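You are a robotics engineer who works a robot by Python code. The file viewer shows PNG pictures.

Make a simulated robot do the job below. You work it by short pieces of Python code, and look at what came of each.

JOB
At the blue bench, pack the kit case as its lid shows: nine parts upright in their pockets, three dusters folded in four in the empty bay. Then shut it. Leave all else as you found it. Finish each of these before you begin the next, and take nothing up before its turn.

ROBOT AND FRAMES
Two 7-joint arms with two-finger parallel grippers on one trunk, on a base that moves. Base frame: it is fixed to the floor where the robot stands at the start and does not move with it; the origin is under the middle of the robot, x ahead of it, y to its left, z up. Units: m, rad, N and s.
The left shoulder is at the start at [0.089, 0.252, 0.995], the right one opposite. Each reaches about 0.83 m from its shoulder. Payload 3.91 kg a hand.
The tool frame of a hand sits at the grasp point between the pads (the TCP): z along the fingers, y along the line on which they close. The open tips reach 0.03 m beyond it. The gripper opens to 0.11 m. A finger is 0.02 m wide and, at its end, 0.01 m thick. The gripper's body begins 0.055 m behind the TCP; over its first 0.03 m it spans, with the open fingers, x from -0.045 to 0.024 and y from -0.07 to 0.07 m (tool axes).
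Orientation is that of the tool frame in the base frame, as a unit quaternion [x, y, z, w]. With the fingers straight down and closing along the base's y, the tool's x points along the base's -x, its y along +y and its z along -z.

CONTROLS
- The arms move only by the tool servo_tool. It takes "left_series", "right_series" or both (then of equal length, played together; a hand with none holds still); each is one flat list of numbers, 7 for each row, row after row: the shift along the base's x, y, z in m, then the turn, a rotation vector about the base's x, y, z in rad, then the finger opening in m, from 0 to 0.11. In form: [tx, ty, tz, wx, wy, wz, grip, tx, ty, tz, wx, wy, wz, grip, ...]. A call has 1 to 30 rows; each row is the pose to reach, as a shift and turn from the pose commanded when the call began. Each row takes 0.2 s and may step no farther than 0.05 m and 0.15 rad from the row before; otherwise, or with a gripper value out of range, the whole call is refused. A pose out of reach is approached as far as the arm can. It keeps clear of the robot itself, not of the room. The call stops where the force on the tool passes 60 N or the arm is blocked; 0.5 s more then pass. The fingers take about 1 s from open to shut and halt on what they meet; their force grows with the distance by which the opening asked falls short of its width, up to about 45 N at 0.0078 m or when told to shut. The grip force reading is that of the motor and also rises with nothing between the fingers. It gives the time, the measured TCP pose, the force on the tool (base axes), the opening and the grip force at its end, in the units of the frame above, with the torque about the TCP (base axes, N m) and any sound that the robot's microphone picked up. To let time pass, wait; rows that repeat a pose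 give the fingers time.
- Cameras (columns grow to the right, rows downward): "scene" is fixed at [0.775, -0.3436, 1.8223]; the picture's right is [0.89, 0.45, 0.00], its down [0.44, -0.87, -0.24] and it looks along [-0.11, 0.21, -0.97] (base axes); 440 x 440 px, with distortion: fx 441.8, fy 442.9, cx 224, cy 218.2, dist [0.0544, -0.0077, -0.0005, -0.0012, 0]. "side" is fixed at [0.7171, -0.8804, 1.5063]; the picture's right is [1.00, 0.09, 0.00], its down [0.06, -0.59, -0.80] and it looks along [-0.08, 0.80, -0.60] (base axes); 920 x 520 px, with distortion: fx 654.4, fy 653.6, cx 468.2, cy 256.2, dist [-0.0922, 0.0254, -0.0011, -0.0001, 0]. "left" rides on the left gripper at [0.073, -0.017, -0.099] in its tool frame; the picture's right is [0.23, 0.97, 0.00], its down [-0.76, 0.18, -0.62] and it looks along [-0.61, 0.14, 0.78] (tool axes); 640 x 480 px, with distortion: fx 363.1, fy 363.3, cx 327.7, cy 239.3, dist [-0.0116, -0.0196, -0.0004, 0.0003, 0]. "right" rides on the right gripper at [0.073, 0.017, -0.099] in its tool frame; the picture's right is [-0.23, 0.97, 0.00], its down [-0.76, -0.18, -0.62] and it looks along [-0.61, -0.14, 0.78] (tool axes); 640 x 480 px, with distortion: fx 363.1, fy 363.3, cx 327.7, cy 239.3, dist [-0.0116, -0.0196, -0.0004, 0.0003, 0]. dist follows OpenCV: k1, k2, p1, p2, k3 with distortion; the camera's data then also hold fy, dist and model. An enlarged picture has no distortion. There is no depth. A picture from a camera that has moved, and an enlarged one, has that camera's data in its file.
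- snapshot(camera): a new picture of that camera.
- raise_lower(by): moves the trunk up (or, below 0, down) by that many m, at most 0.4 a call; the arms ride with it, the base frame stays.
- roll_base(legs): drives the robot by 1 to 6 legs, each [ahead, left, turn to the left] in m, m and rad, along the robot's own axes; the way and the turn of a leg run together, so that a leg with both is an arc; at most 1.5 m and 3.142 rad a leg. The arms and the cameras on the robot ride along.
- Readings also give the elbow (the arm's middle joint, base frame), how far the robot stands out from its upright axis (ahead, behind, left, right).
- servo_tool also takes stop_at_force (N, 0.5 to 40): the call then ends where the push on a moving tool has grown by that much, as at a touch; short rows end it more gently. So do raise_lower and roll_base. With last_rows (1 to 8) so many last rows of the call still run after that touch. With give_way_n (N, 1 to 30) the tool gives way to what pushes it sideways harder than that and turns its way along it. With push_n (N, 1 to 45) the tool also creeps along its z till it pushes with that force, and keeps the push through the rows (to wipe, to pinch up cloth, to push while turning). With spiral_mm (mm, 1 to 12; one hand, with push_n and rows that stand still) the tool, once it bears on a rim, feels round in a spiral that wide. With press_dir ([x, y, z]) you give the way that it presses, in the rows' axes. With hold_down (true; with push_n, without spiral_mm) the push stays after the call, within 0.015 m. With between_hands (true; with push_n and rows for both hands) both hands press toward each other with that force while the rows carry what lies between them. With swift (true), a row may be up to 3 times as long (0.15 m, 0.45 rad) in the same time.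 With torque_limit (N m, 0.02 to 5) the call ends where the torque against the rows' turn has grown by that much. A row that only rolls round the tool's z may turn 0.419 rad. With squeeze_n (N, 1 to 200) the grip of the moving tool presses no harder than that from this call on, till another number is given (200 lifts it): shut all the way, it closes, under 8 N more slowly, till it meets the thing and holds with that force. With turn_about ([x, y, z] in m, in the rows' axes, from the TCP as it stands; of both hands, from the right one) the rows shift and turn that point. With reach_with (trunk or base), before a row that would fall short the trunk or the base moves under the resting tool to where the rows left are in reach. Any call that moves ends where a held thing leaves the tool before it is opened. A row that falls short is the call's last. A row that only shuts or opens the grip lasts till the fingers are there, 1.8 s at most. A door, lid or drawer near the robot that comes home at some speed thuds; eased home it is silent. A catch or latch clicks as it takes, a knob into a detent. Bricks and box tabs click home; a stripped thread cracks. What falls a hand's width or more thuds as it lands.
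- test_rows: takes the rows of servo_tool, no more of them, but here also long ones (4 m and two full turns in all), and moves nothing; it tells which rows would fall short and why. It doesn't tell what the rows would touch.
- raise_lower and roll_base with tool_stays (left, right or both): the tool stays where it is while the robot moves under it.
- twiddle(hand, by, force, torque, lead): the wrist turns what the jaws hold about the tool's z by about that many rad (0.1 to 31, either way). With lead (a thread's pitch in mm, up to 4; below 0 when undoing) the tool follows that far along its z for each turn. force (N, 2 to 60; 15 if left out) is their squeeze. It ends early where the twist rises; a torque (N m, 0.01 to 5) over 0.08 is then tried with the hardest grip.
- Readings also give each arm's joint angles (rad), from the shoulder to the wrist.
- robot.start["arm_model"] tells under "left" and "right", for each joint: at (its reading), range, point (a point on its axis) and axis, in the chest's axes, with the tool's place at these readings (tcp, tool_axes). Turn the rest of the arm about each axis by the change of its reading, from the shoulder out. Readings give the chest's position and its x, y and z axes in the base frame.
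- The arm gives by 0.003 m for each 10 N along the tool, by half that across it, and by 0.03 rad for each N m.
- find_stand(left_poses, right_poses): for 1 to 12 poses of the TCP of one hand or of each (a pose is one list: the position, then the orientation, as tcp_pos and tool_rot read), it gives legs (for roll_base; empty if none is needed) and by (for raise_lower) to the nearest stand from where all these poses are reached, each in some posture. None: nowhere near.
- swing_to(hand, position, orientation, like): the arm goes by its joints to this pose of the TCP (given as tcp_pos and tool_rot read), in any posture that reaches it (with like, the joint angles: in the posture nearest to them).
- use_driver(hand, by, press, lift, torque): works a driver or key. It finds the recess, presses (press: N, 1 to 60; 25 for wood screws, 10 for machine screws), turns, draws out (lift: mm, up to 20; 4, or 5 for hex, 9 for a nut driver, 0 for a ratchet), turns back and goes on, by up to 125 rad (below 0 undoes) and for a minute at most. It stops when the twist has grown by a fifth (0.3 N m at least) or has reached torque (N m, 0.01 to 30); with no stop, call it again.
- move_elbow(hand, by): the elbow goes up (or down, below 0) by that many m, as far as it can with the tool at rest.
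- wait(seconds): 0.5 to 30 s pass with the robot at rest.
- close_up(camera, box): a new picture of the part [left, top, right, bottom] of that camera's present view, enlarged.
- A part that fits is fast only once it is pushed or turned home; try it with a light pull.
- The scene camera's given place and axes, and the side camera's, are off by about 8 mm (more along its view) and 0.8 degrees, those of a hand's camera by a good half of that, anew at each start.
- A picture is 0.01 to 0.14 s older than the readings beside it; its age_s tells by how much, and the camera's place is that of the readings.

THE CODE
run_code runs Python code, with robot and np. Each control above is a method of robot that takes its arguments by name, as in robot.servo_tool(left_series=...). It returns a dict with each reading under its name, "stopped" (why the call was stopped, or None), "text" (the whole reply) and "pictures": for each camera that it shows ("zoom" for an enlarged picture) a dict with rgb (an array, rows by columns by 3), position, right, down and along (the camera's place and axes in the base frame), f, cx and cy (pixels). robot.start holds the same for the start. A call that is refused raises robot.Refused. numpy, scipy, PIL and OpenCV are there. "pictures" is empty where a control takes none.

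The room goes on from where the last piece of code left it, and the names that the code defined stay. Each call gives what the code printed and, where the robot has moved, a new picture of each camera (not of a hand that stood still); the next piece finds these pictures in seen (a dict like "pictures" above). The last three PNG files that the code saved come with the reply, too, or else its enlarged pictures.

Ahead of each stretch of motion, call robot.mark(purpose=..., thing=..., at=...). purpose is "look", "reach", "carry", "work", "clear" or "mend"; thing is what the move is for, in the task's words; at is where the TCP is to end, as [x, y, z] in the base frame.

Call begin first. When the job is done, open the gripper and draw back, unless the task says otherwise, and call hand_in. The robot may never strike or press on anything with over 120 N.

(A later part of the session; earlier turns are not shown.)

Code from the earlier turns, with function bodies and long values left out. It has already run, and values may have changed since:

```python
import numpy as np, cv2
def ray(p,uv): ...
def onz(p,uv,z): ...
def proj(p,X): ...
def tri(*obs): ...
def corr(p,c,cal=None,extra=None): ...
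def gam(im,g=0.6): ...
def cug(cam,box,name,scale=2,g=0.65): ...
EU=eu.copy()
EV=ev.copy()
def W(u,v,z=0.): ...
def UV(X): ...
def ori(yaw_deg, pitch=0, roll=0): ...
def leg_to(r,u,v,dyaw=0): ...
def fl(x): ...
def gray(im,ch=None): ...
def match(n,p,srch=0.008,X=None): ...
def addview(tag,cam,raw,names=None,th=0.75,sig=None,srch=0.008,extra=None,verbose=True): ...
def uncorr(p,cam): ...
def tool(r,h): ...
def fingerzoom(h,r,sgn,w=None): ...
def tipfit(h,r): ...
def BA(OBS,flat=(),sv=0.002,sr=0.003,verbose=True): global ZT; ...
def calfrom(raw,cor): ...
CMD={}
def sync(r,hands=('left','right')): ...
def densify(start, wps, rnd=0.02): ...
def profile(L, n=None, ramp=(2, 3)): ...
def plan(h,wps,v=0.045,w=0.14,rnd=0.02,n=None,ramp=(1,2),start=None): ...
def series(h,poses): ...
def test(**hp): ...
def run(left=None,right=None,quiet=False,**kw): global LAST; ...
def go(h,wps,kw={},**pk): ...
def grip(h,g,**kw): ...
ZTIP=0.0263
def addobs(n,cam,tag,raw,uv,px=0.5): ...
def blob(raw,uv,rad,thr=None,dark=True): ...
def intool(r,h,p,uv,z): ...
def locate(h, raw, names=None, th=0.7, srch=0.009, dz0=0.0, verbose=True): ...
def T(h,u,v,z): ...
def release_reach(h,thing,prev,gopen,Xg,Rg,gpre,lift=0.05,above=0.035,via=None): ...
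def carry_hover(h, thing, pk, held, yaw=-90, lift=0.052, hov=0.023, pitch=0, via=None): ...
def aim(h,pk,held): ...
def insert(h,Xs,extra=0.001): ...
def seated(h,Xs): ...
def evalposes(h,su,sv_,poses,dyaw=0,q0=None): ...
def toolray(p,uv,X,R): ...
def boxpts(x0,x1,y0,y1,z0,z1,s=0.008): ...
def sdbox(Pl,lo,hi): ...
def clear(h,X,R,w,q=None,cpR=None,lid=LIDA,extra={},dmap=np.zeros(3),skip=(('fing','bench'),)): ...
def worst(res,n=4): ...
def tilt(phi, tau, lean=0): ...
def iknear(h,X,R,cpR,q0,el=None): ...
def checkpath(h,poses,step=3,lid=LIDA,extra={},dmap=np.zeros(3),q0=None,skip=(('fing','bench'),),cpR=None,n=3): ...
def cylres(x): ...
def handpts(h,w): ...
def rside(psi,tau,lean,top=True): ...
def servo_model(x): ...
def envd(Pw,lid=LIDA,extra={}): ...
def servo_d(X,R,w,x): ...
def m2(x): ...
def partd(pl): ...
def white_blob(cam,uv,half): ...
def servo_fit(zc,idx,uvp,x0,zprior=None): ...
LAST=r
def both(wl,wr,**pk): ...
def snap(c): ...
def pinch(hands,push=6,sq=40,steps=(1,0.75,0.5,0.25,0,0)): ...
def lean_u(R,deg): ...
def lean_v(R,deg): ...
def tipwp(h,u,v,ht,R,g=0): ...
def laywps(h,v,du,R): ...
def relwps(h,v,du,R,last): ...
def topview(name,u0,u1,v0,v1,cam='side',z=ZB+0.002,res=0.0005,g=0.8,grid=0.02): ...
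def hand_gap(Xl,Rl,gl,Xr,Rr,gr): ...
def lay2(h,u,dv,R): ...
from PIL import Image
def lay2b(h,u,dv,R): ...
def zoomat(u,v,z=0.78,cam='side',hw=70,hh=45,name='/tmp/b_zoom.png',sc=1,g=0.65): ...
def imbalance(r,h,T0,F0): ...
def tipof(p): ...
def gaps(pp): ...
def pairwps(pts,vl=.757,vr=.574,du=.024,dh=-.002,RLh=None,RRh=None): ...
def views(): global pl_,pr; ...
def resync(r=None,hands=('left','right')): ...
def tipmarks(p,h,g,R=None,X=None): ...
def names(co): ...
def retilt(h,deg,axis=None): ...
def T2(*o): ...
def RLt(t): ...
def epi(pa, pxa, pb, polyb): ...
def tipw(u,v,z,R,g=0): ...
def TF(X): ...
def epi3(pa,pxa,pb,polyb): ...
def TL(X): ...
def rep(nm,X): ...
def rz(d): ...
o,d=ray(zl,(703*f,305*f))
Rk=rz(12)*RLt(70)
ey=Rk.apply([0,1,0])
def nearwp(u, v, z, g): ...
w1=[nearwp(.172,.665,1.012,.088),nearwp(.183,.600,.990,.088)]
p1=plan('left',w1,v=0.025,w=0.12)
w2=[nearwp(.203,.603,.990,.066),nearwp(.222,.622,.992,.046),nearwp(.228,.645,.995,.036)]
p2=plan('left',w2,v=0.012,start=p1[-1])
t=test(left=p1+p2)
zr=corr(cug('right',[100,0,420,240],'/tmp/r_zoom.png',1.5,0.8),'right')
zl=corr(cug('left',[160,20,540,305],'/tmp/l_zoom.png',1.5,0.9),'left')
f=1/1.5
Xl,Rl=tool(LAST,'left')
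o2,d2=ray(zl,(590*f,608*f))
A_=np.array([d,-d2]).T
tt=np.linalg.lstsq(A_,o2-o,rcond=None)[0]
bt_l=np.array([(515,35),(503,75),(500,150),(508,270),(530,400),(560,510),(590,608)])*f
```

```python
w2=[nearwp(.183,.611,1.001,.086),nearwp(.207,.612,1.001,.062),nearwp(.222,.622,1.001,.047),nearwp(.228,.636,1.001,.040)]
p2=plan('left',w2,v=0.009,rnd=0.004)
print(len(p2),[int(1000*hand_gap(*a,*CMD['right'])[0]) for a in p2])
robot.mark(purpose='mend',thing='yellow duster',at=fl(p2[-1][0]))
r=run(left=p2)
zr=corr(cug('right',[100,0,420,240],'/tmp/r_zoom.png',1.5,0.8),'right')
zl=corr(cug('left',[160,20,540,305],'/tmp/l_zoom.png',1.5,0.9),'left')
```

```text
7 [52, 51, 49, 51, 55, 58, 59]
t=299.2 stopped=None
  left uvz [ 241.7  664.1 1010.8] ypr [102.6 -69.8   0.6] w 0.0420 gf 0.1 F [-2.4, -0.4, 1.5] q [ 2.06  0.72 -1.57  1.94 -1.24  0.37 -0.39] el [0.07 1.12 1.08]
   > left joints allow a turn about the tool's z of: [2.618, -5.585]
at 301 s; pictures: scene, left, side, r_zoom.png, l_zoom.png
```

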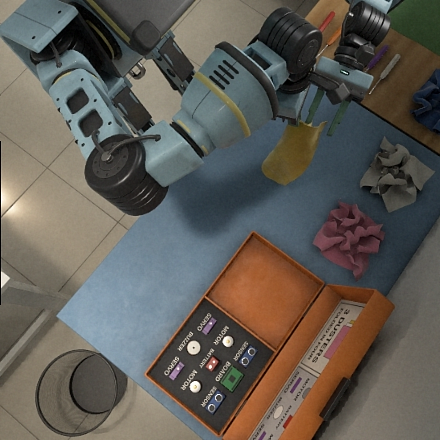

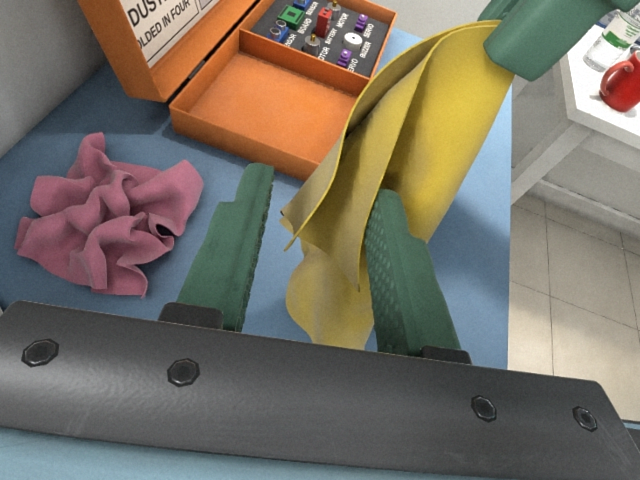

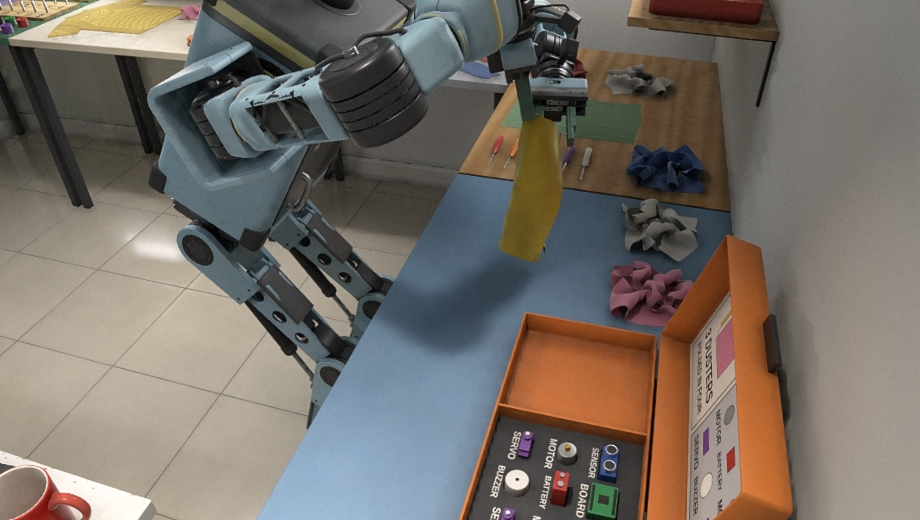

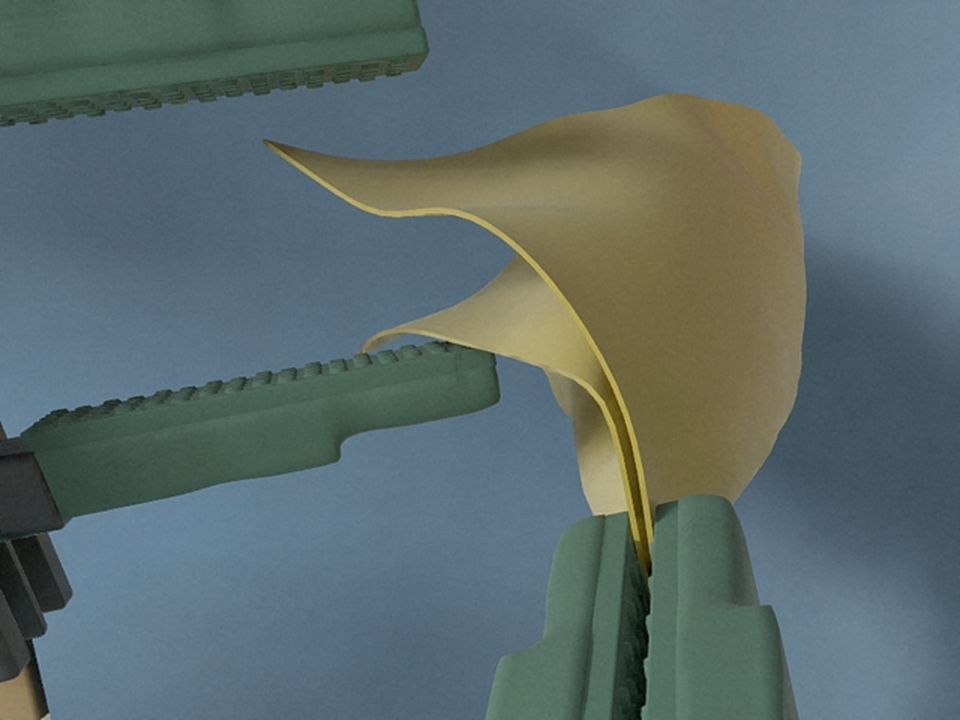

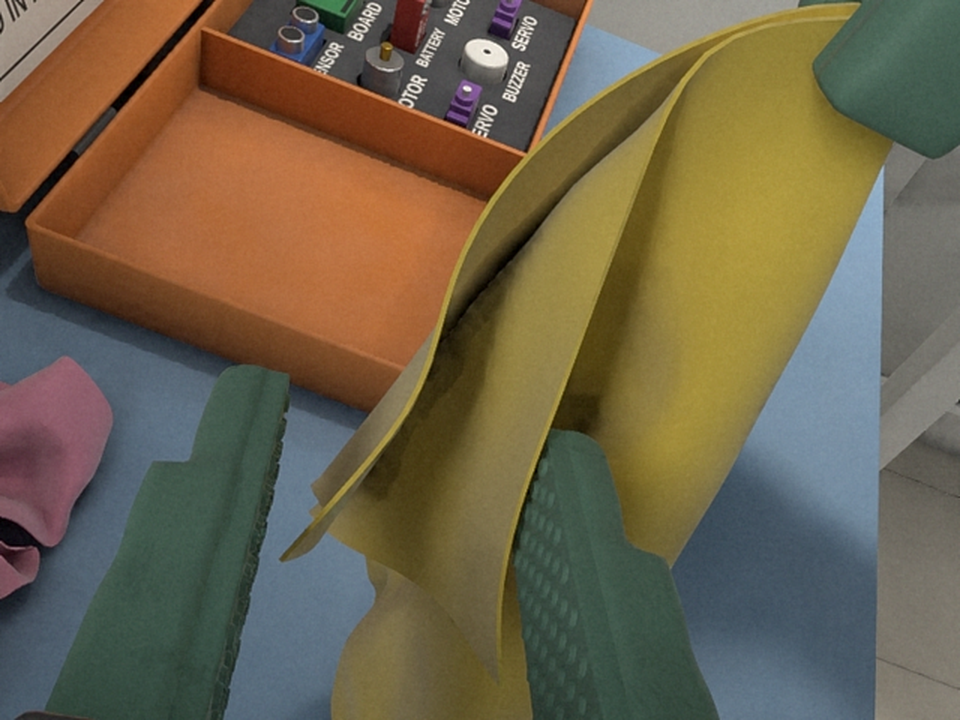

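```python
resync(); f=1/1.5; Xl,Rl=tool(LAST,'left'); Xr,Rr=tool(LAST,'right'); tipR=tipof(CMD['right'])
def rep2(nm,X): print(nm,np.round(UV(X)*1000),'L',TL(X),'R',TF(X),'d',round(1000*np.linalg.norm(X-tipR)))
X,e=tri((zr,(264*f,141*f)),(zl,(281*f,560*f))); rep2('a',X); print(e)
X,e=tri((zr,(363*f,351*f)),(zl,(497*f,683*f))); rep2('b',X); print(e)
at_l=np.array([(281,560),(320,515),(380,450),(430,370),(450,290),(490,200),(560,120),(660,55),(760,17)])*f
bt_l=np.array([(497,683),(500,590),(520,510),(560,400),(600,280),(640,160),(690,75),(760,30)])*f
for px in[(330,185),(390,213),(460,212),(530,262),(590,340),(625,420)]: rep2('a top',epi3(zr,(px[0]*f,px[1]*f),zl,at_l))
for px in[(410,331),(470,343),(540,365),(590,385),(615,440)]: rep2('b top',epi3(zr,(px[0]*f,px[1]*f),zl,bt_l))
```

```text
a [ 256.  671. 1012.] L [  0.3 -14.9  -3.8] R [ 55.9 -53.1  91.2] d 101
[0.002, 0.002]
b [220. 665. 988.] L [-22.8  21.2   3.1] R [ 15.9 -57.7 107.3] d 101
[0.0014, 0.0014]
a top [ 249.  654. 1031.] L [22.6 -4.7  4. ] R [ 48.5 -38.9  71.1] d 77
a top [ 247.  638. 1054.] L [49.3  0.4 10.1] R [ 47.  -24.4  47.4] d 57
a top [ 247.  631. 1048.] L [46.3  1.6 19.2] R [ 44.1 -17.   52.9] d 54
a top [ 242.  620. 1054.] L [55.2  8.6 25.7] R [37.7 -8.4 45.3] d 43
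a top [ 234.  611. 1060.] L [63.2 18.4 30.1] R [28.9 -2.3 37.3] d 31
a top [ 226.  606. 1065.] L [68.9 28.  31.7] R [20.2  0.4 30.6] d 21
b top [222. 656. 986.] L [-22.1  20.4  12.4] R [ 15.3 -48.7 109.8] d 98
b top [218. 649. 965.] L [-39.7  26.2  25. ] R [  4.8 -43.6 128.9] d 112
b top [ 231.  617. 1061.] L [62.4 20.3 23.3] R [27.8 -9.1 35.5] d 31
b top [ 229.  611. 1060.] L [63.5 23.7 29.1] R [23.8 -3.6 35.6] d 26
b top [ 224.  607. 1064.] L [68.2 29.5 30.4] R [18.8 -1.3 30.5] d 19
at 301 s; pictures: none, as the robot has not moved
```

```python
tr_=UV(tipR)
wr=[tipw(tr_[0],tr_[1],tr_[2],rz(-20)*lean_v(ori(-90),13))]
pr_=plan('right',wr,w=0.11)
print(test(right=pr_),[int(1000*hand_gap(*CMD['left'],*a)[0]) for a in pr_])
robot.mark(purpose='mend',thing='yellow duster',at=fl(pr_[-1][0]))
r=run(right=pr_); resync()
zr=corr(cug('right',[140,0,460,240],'/tmp/r_zoom.png',1.5,0.8),'right')
zl=corr(cug('left',[160,20,540,305],'/tmp/l_zoom.png',1.5,0.9),'left')
```

```text
every row is in reach [58, 58, 58, 58, 58, 59, 59, 60, 60, 60]
t=303.3 stopped=None
  right uvz [ 203.9  594.5 1090.9] ypr [-109.8  -12.9   -0.5] w 0.0018 gf 44.9 F [0.0, 0.0, -0.4] q [ 2.37  0.51 -1.34  1.76 -1.28  1.65  0.09] el [0.09 0.28 1.17]
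   > right joints allow a turn about the tool's z of: [3.142, -3.142]
at 303 s; pictures: scene, right, side, r_zoom.png, l_zoom.png
```

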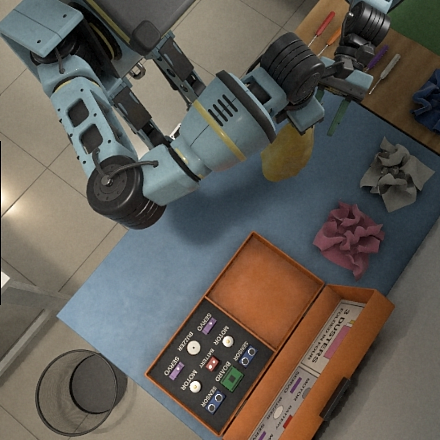

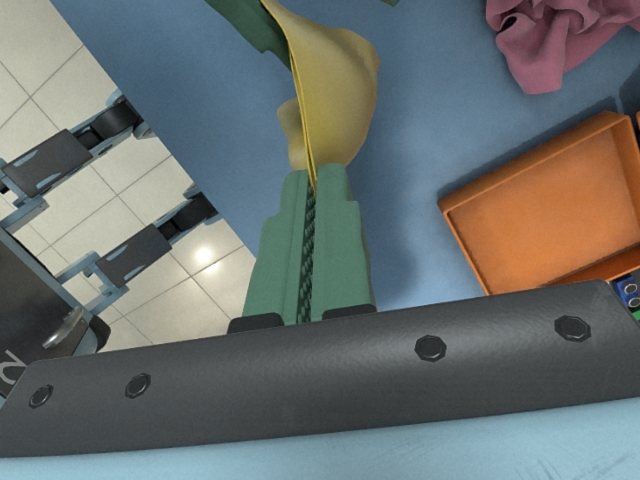

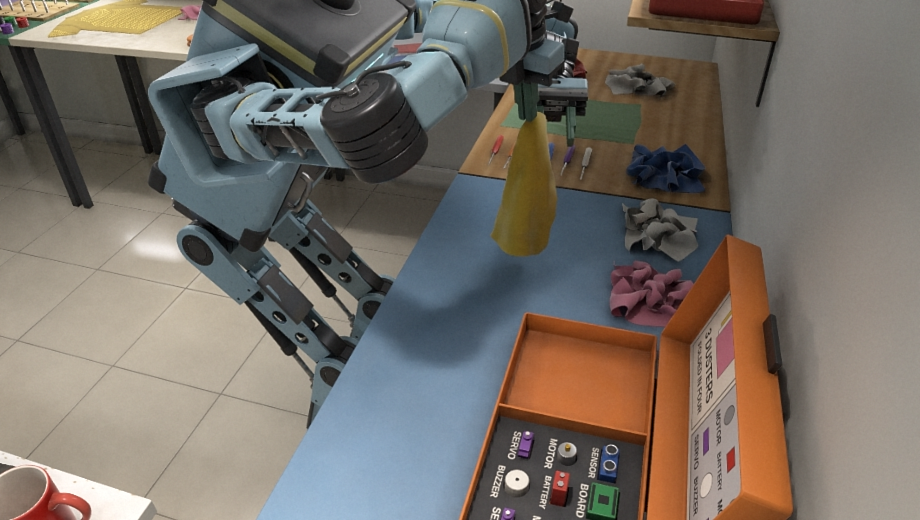

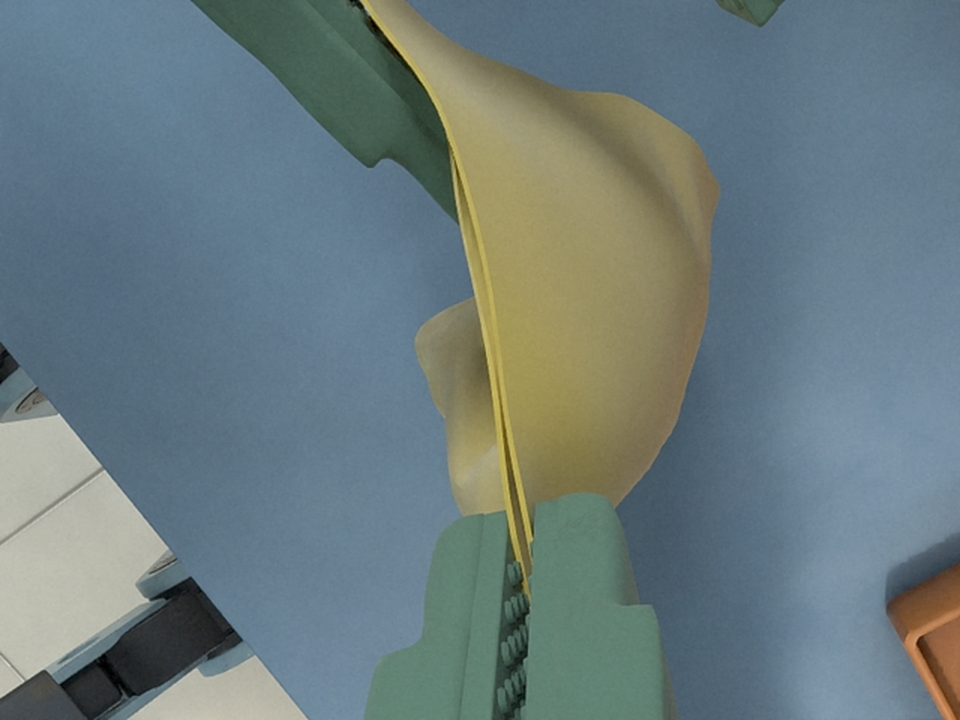

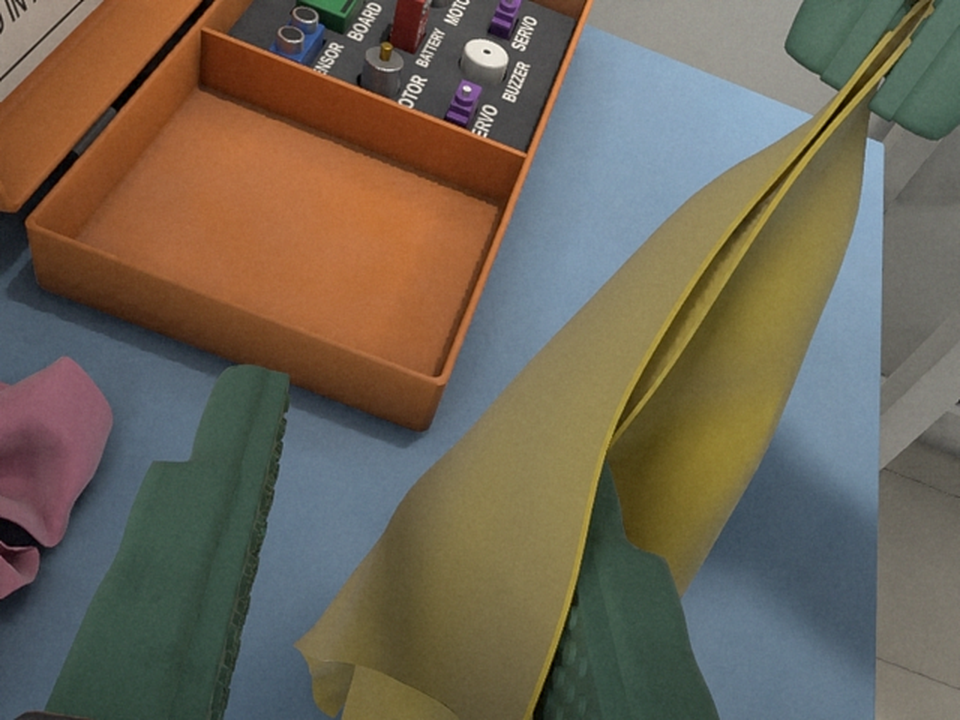

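```python
pl=snap('left'); pr=snap('right')
Image.fromarray(gam(pl['rgb'],0.7)).resize((1280,960),Image.LANCZOS).save('/tmp/a_l.png')
Image.fromarray(gam(pr['rgb'],0.7)).resize((1280,960),Image.LANCZOS).save('/tmp/b_r.png')
zs=zoomat(0.23,0.63,0.93,'side',hw=110,hh=110,name='/tmp/c_s.png')
```

```text
at 303 s; pictures: a_l.png, b_r.png, c_s.png
```

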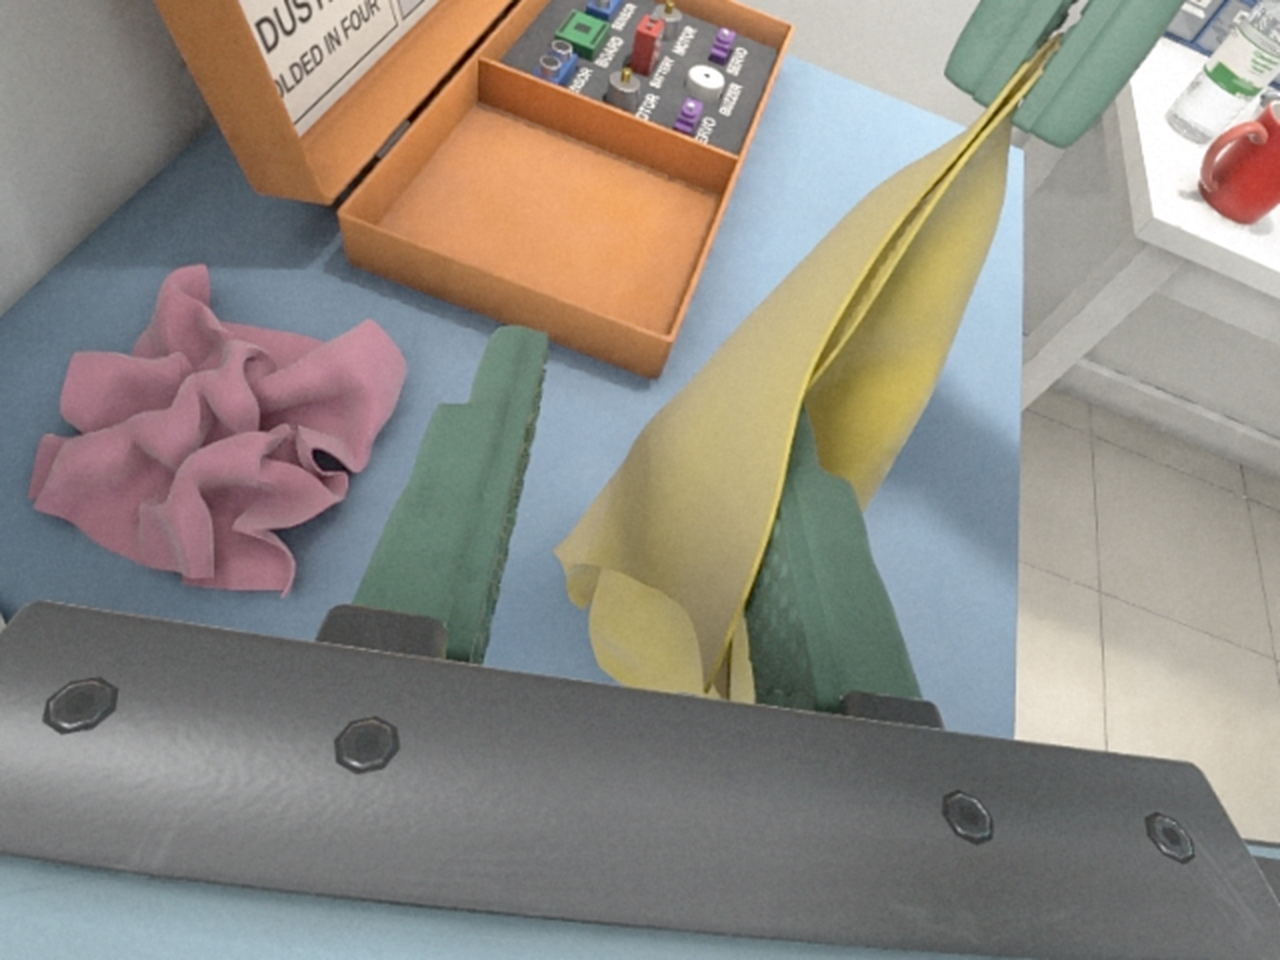

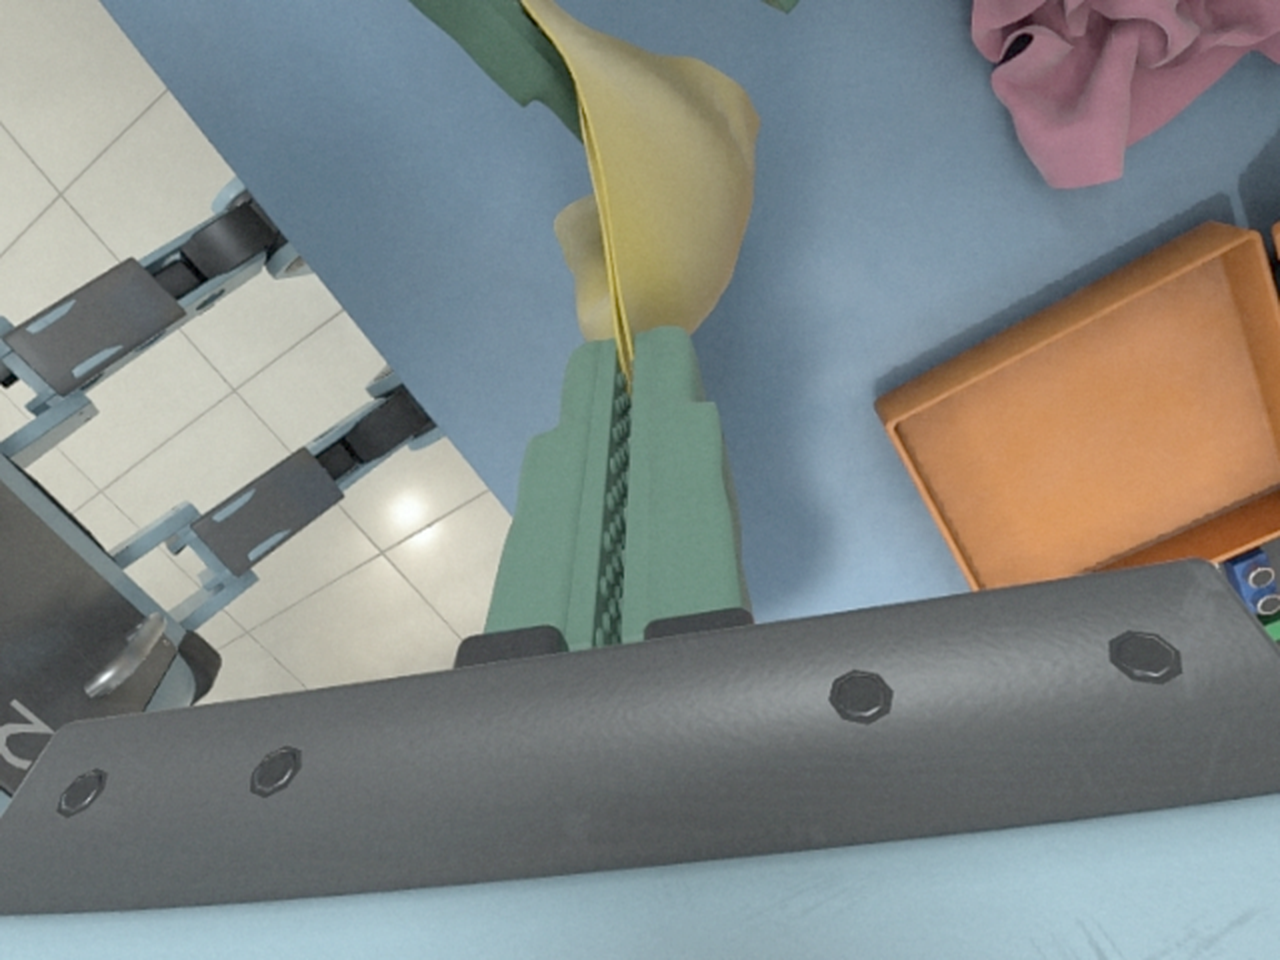

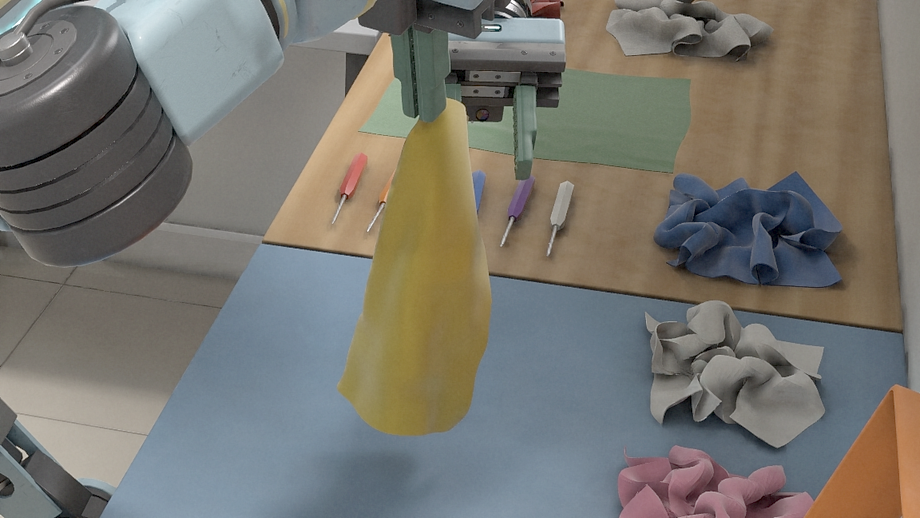

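```python
Xl,Rl=tool(LAST,'left'); Xr,Rr=tool(LAST,'right')
zl=corr(cug('left',[270,160,470,360],'/tmp/a_l.png',1.5,0.7),'left')
zr=corr(cug('right',[200,0,400,200],'/tmp/b_r.png',1.5,0.7),'right')
zsc=zoomat(0.235,0.66,1.0,'scene',hw=50,hh=50,name='/tmp/c_s.png',sc=2)
print(zl['rgb'].shape,zr['rgb'].shape,zsc['rgb'].shape)
print(np.round(UV(Xl)*1000),np.round(UV(Xr)*1000), TL(tipof(CMD['right'])))
```

```text
(480, 640, 3) (480, 640, 3) (440, 440, 3)
[ 242.  664. 1011.] [ 204.  594. 1091.] [69.9 49.  32.7]
at 303 s; pictures: a_l.png, b_r.png, c_s.png
```

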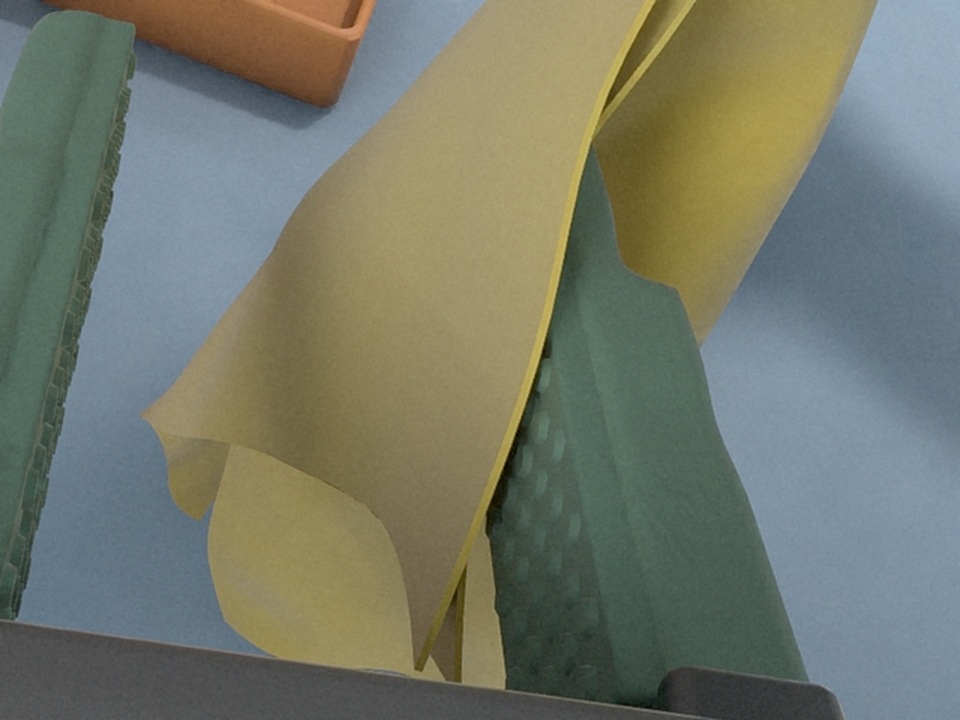

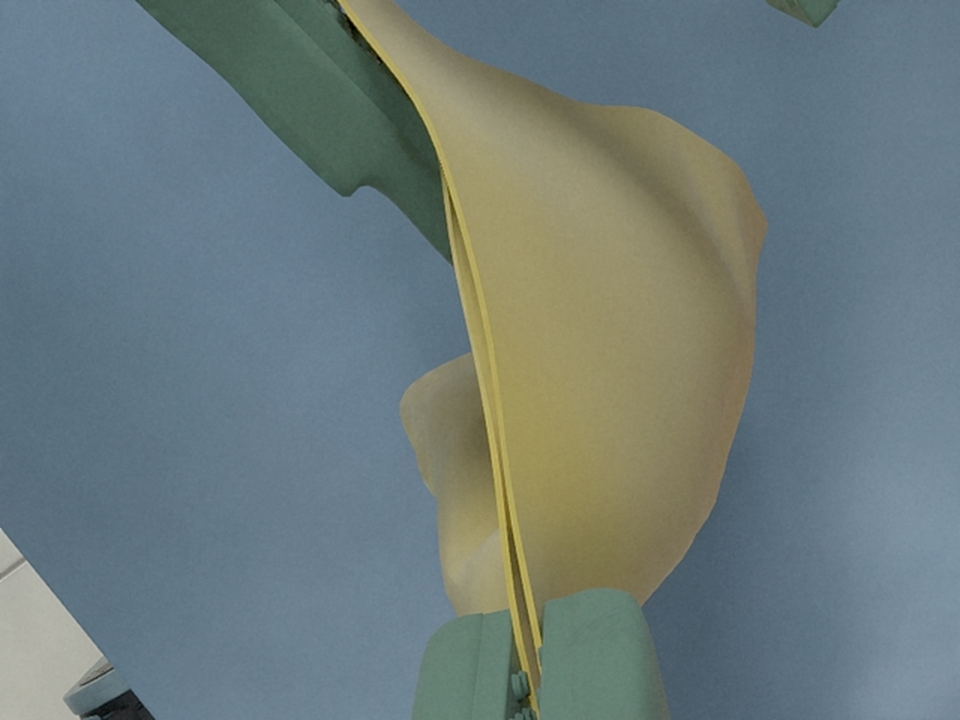

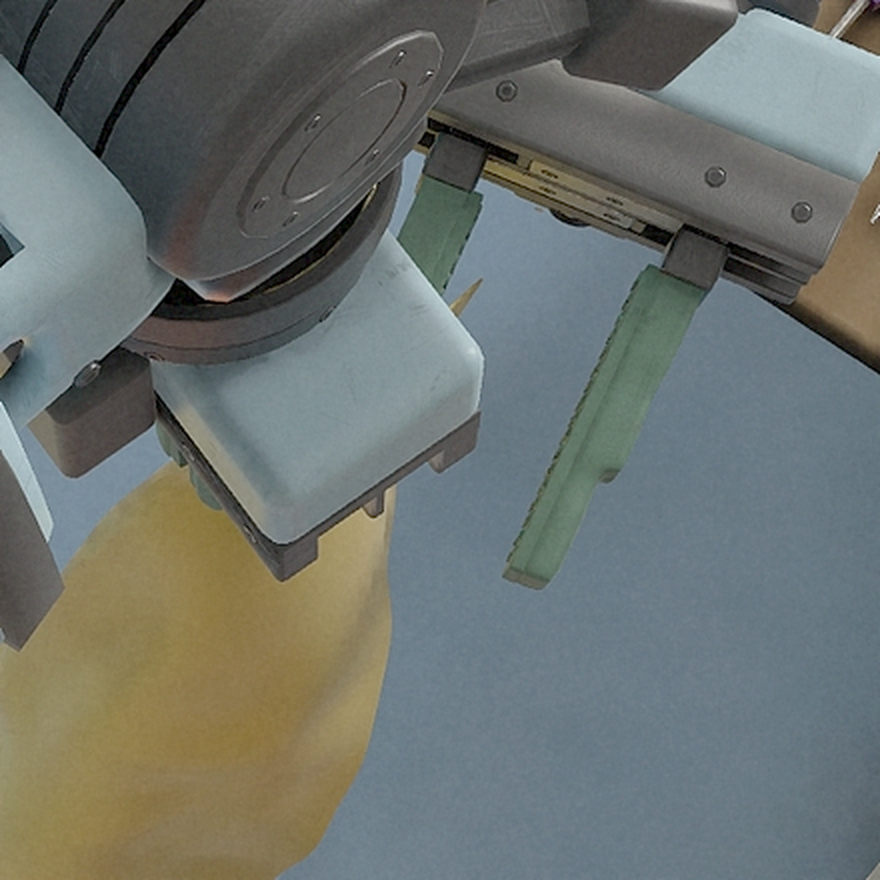

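```python
Xa,e=tri((zl,(419/1.5,670/1.5)),(zsc,(481/2,278/2))); print('a',np.round(UV(Xa)*1000),e,TL(Xa), np.linalg.norm(Xa-tipof(CMD['right'])))
# scene check using far fingertip
Xf,e=tri((zl,(133/1.5,27/1.5)),(zsc,(503/2,570/2))); print('far tip',TL(Xf),e)
# top edge of a
polyR=[(540/1.5,640/1.5),(510/1.5,520/1.5),(492/1.5,350/1.5),(465/1.5,230/1.5),(435/1.5,135/1.5),(400/1.5,75/1.5),(345/1.5,3/1.5)]
for px in [(648,2),(600,110),(570,215),(545,330),(510,445),(480,520)]:
    X=epi3(zl,(px[0]/1.5,px[1]/1.5),zr,polyR); print(px,TL(X),np.round(UV(X)*1000),round(np.linalg.norm(X-tipof(CMD['right']))*1000))
polyRb=[(535/1.5,700/1.5),(515/1.5,600/1.5),(497/1.5,480/1.5),(475/1.5,350/1.5),(453/1.5,250/1.5),(443/1.5,175/1.5)]
for px in [(692,2),(650,62),(600,130)]:
    X=epi3(zl,(px[0]/1.5,px[1]/1.5),zr,polyRb); print('b',px,TL(X),np.round(UV(X)*1000),round(np.linalg.norm(X-tipof(CMD['right']))*1000))
# b's edge lower: intersect with plane y=+y0
for px in [(463,570),(459,682)]:
    o,v=ray(zl,(px[0]/1.5,px[1]/1.5)); ol=TL(o); vl=Rl.inv().apply(v)
    for y in (14,16,18): 
        t=(y-ol[1])/vl[1]; print(px,y,np.round(ol+t*vl,1))
```

```text
a [ 221.  694. 1011.] [0.0008, 0.0008] [-11.8  13.6 -31.3] 0.10965512400538723
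far tip [  8.3 -19.2  30.7] [0.0015, 0.0015]
(648, 2) [38.9 19.1 -5.6] [ 225.  652. 1049.] 58
(600, 110) [27.8 20.  -3.2] [ 224.  653. 1038.] 63
(570, 215) [16.  21.3 -1.3] [ 222.  655. 1026.] 70
(545, 330) [-11.1  30.5  16.1] [214. 647. 995.] 85
(510, 445) [-47.9  40.8  35.1] [205. 639. 954.] 118
(480, 520) [-75.5  45.9  45.4] [200. 638. 924.] 146
b (692, 2) [38.1 23.1 -1.7] [ 222.  648. 1047.] 54
b (650, 62) [32.  22.6 -1. ] [ 222.  649. 1041.] 57
b (600, 130) [23.6 22.5  1. ] [ 222.  650. 1033.] 62
(463, 570) 14 [ -2.2  14.  -27.9]
(463, 570) 16 [ -7.5  16.  -23.4]
(463, 570) 18 [-12.7  18.  -19. ]
(459, 682) 14 [ -5.7  14.  -36.1]
(459, 682) 16 [-11.2  16.  -32.1]
(459, 682) 18 [-16.7  18.  -28.2]
at 303 s; pictures: none, as the robot has not moved
```

```python
X0,R0,g0=CMD['left']
def lw(dx,dz,g,dy=0,X0=X0,R0=R0,g0=g0): return (X0+R0.apply([dx/1000,(g0-g)/2+dy/1000,dz/1000]),R0,g)
wl=[lw(-2,-8,0.022),lw(-5,-20,0.011),lw(-8,-32,0.009)]
pl_=plan('left',wl,v=0.009)
print(len(pl_),[int(1000*hand_gap(*p,*CMD['right'])[0]) for p in pl_])
print(test(left=pl_))
robot.mark(purpose='reach',thing='yellow duster corners',at=fl(wl[-1][0]))
r=run(left=pl_)
Xl,Rl=tool(LAST,'left')
zl=corr(cug('left',[250,120,450,320],'/tmp/a_l.png',1.5,0.7),'left')
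zr=corr(cug('right',[150,0,400,200],'/tmp/b_r.png',1.5,0.7),'right')
zsc=zoomat(0.235,0.68,1.0,'scene',hw=40,hh=40,name='/tmp/c_s.png',sc=2)
```

```text
6 [61, 63, 66, 69, 72, 73]
every row is in reach
t=304.8 stopped=None
  left uvz [ 219.5  692.8 1013.9] ypr [102.5 -69.7   0.4] w 0.0098 gf 0.1 F [-2.6, -0.4, 1.6] q [ 2.07  0.83 -1.56  2.05 -1.24  0.38 -0.38] el [0.05 1.15 1.08]
   > left joints allow a turn about the tool's z of: [2.618, -5.585]
at 305 s; pictures: scene, left, side, a_l.png, b_r.png, c_s.png
```

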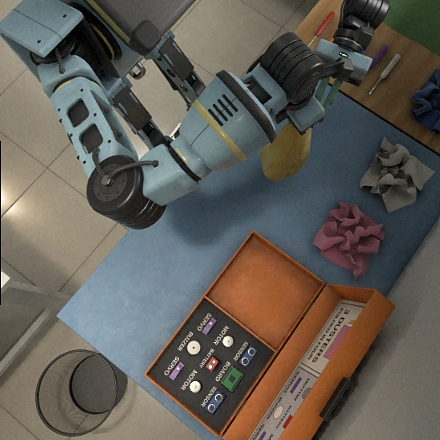

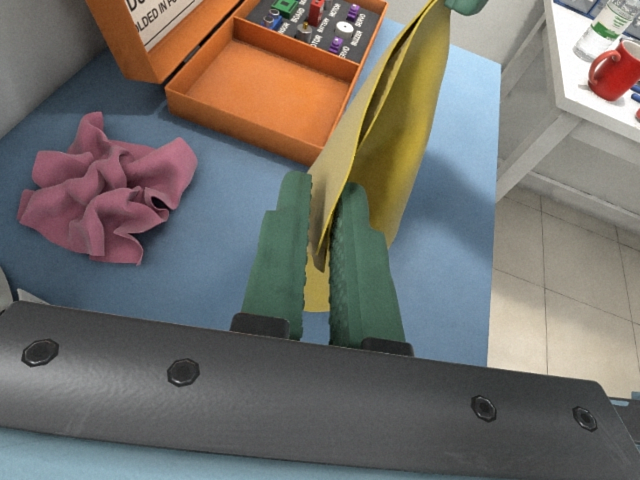

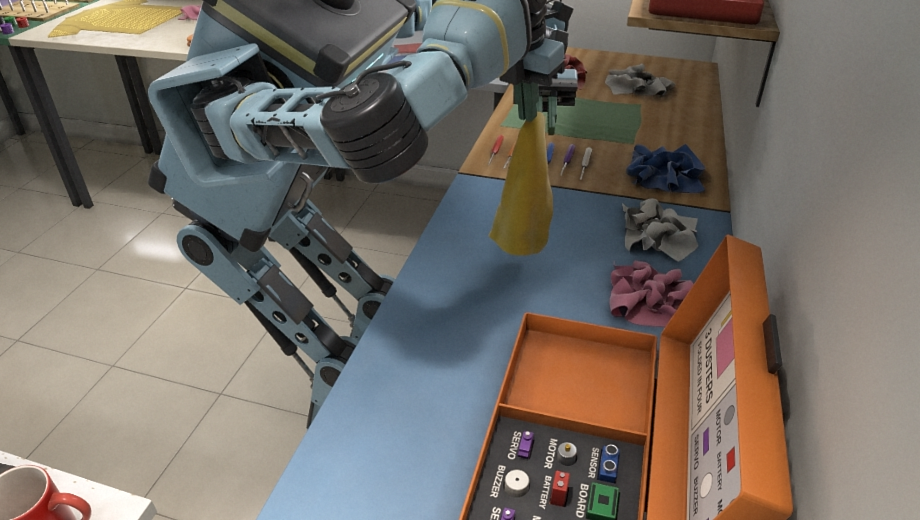

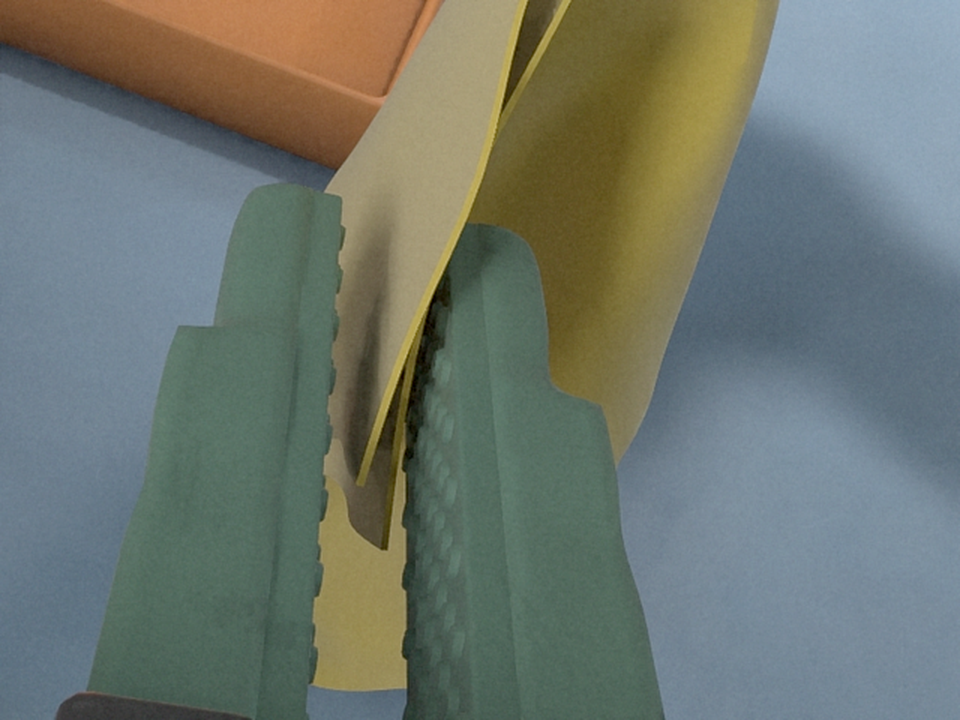

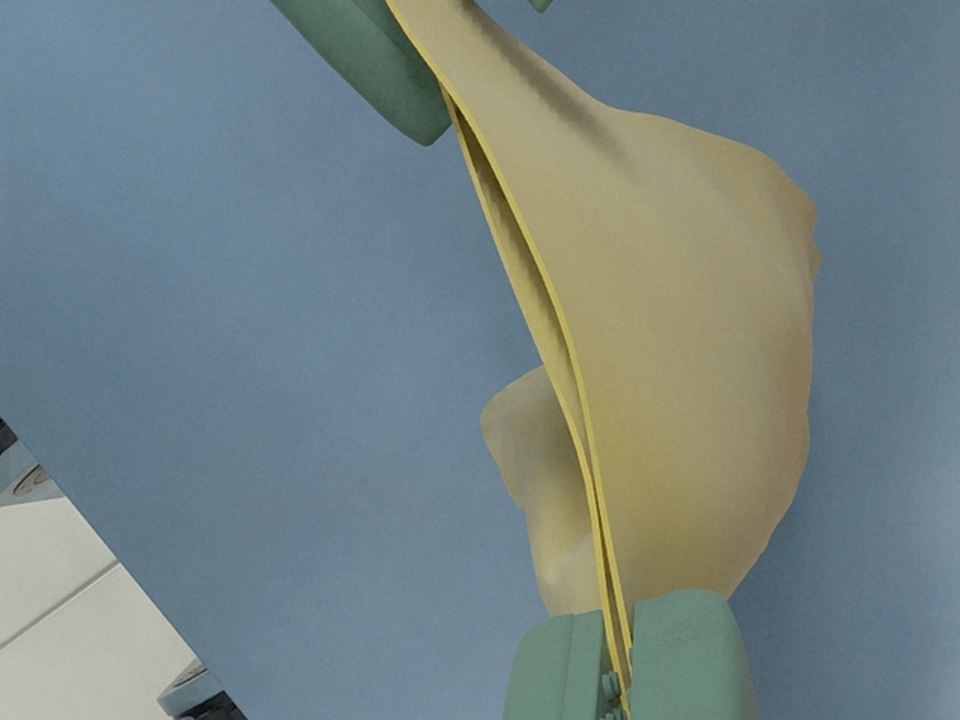

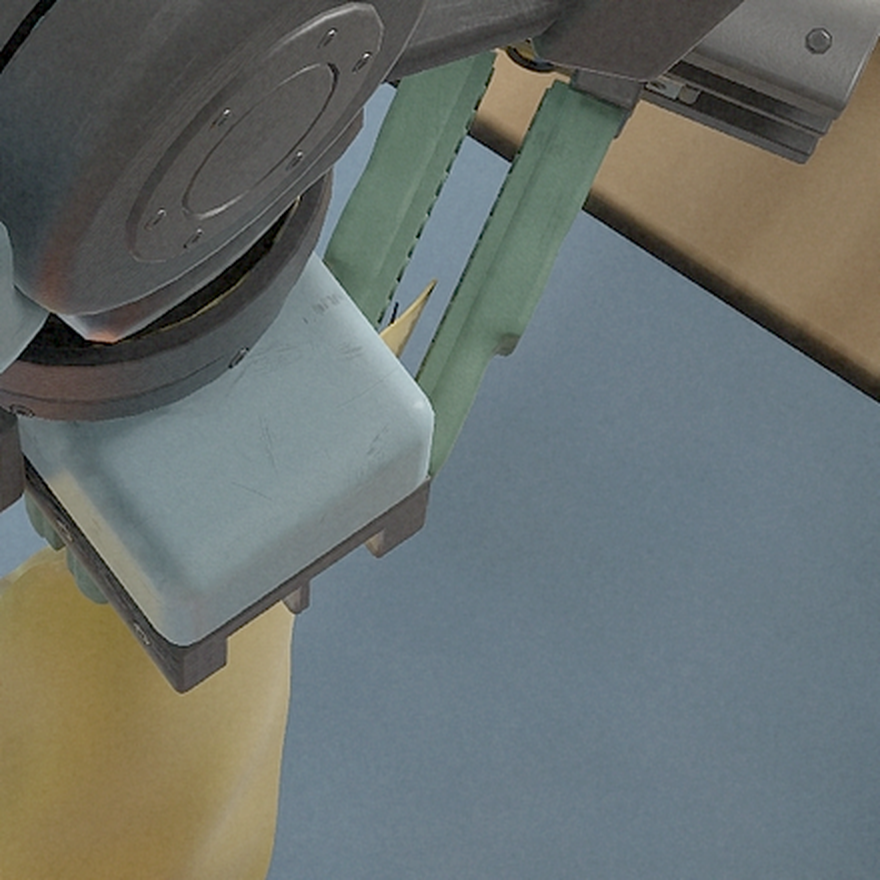

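```python
Xa,e=tri((zl,(361/1.5,485/1.5)),(zsc,(435/2,279/2))); print('a',np.round(UV(Xa)*1000),e,TL(Xa), np.linalg.norm(Xa-tipof(CMD['right'])))
Xb,e=tri((zl,(386/1.5,548/1.5)),(zsc,(398/2,303/2))); print('b',np.round(UV(Xb)*1000),e,TL(Xb), np.linalg.norm(Xb-tipof(CMD['right'])))
print(TL(tipof(CMD['right'])))
```

```text
a [ 219.  698. 1015.] [0.0008, 0.0008] [-0.4 -0.1 -5.2] 0.1104758713527239
b [ 214.  697. 1003.] [0.0007, 0.0007] [-11.8   4.6  -0.9] 0.11512966644823659
[78.5 33.2 64.5]
at 305 s; pictures: none, as the robot has not moved
```

```python
X1,R1,g1=CMD['left']
pA=(X1+R1.apply([-0.003,0.0005,-0.005]),R1,0.009)
pB=(X1+R1.apply([-0.005,0.002,-0.008]),R1,0.009)
pC=(X1+R1.apply([-0.005,0.003,-0.008]),R1,0.0)
robot.mark(purpose='reach',thing='yellow duster corners',at=fl(pC[0]))
r=run(left=[list(pA),list(pB),list(pC),list(pC)],squeeze_n=40)
Xl,Rl=tool(LAST,'left')
zl=corr(cug('left',[250,120,450,320],'/tmp/a_l.png',1.5,0.7),'left')
print(np.linalg.norm(tipof(CMD['left'])-tipof(CMD['right'])))
```

```text
t=305.9 stopped=None
  left uvz [ 214.7  701.2 1012.2] ypr [102.5 -69.7   0.4] w 0.0021 gf 45.6 F [-2.3, -0.4, 2.0] q [ 2.05  0.86 -1.55  2.07 -1.23  0.38 -0.4 ] el [0.04 1.15 1.08]
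   > left joints allow a turn about the tool's z of: [2.618, -5.585]
0.09982355259998348
at 306 s; pictures: scene, left, side, a_l.png
```

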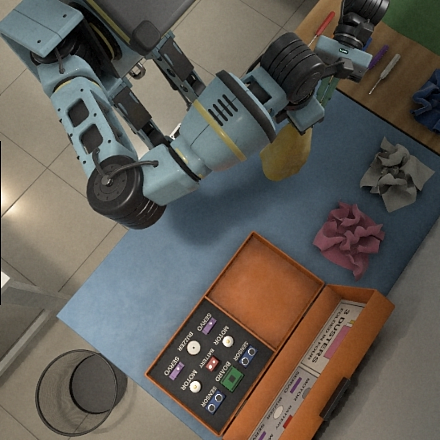

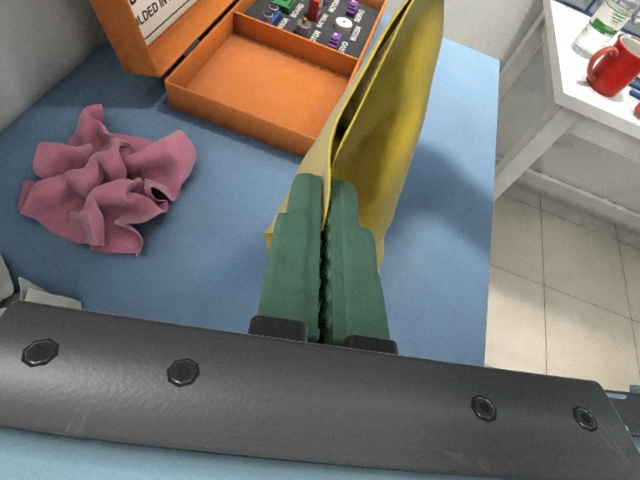

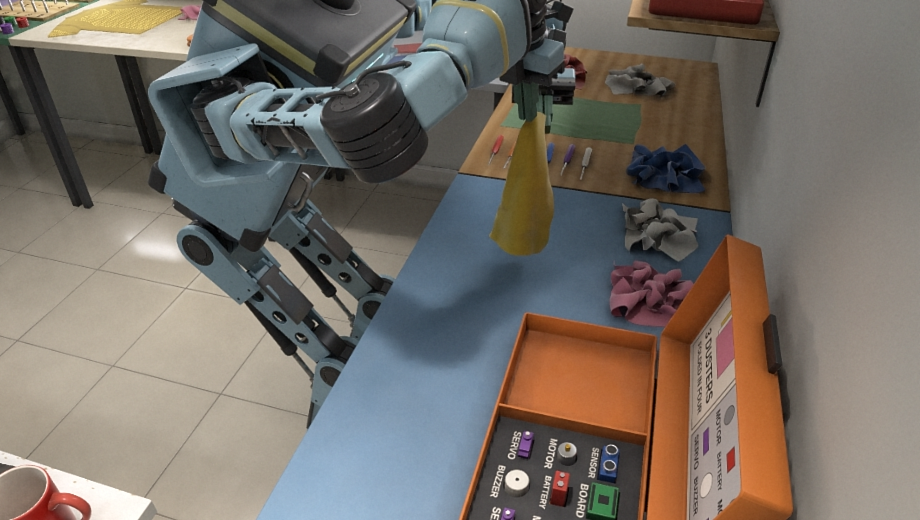

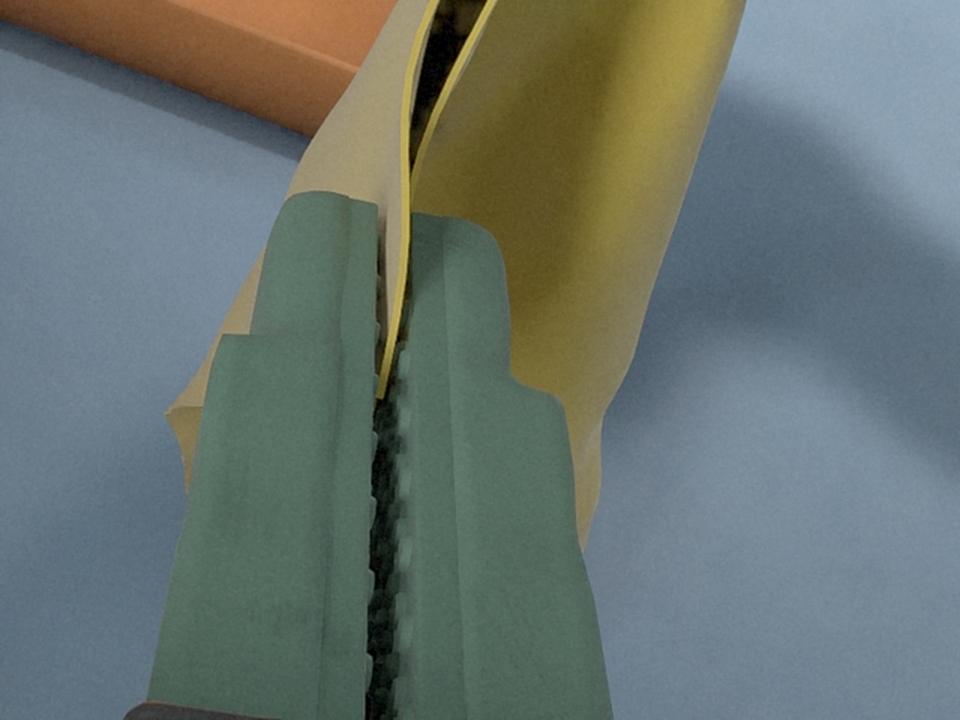

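```python
RLb=RLt(32); RRb=lean_v(ori(-90),28)
wl=[tipw(.17,.560,1.075,RLb)]; wr=[tipw(.17,.460,1.075,RRb)]
pp=both(wl,wr,v=0.03,w=0.09)
print(len(pp['left']),gaps(pp)); print(test(**pp))
```

```text
9 [(79, 97), (76, 95), (75, 93), (74, 92), (74, 93), (68, 94), (61, 96), (56, 98), (53, 99)]
every row is in reach
at 306 s; pictures: scene, side
```

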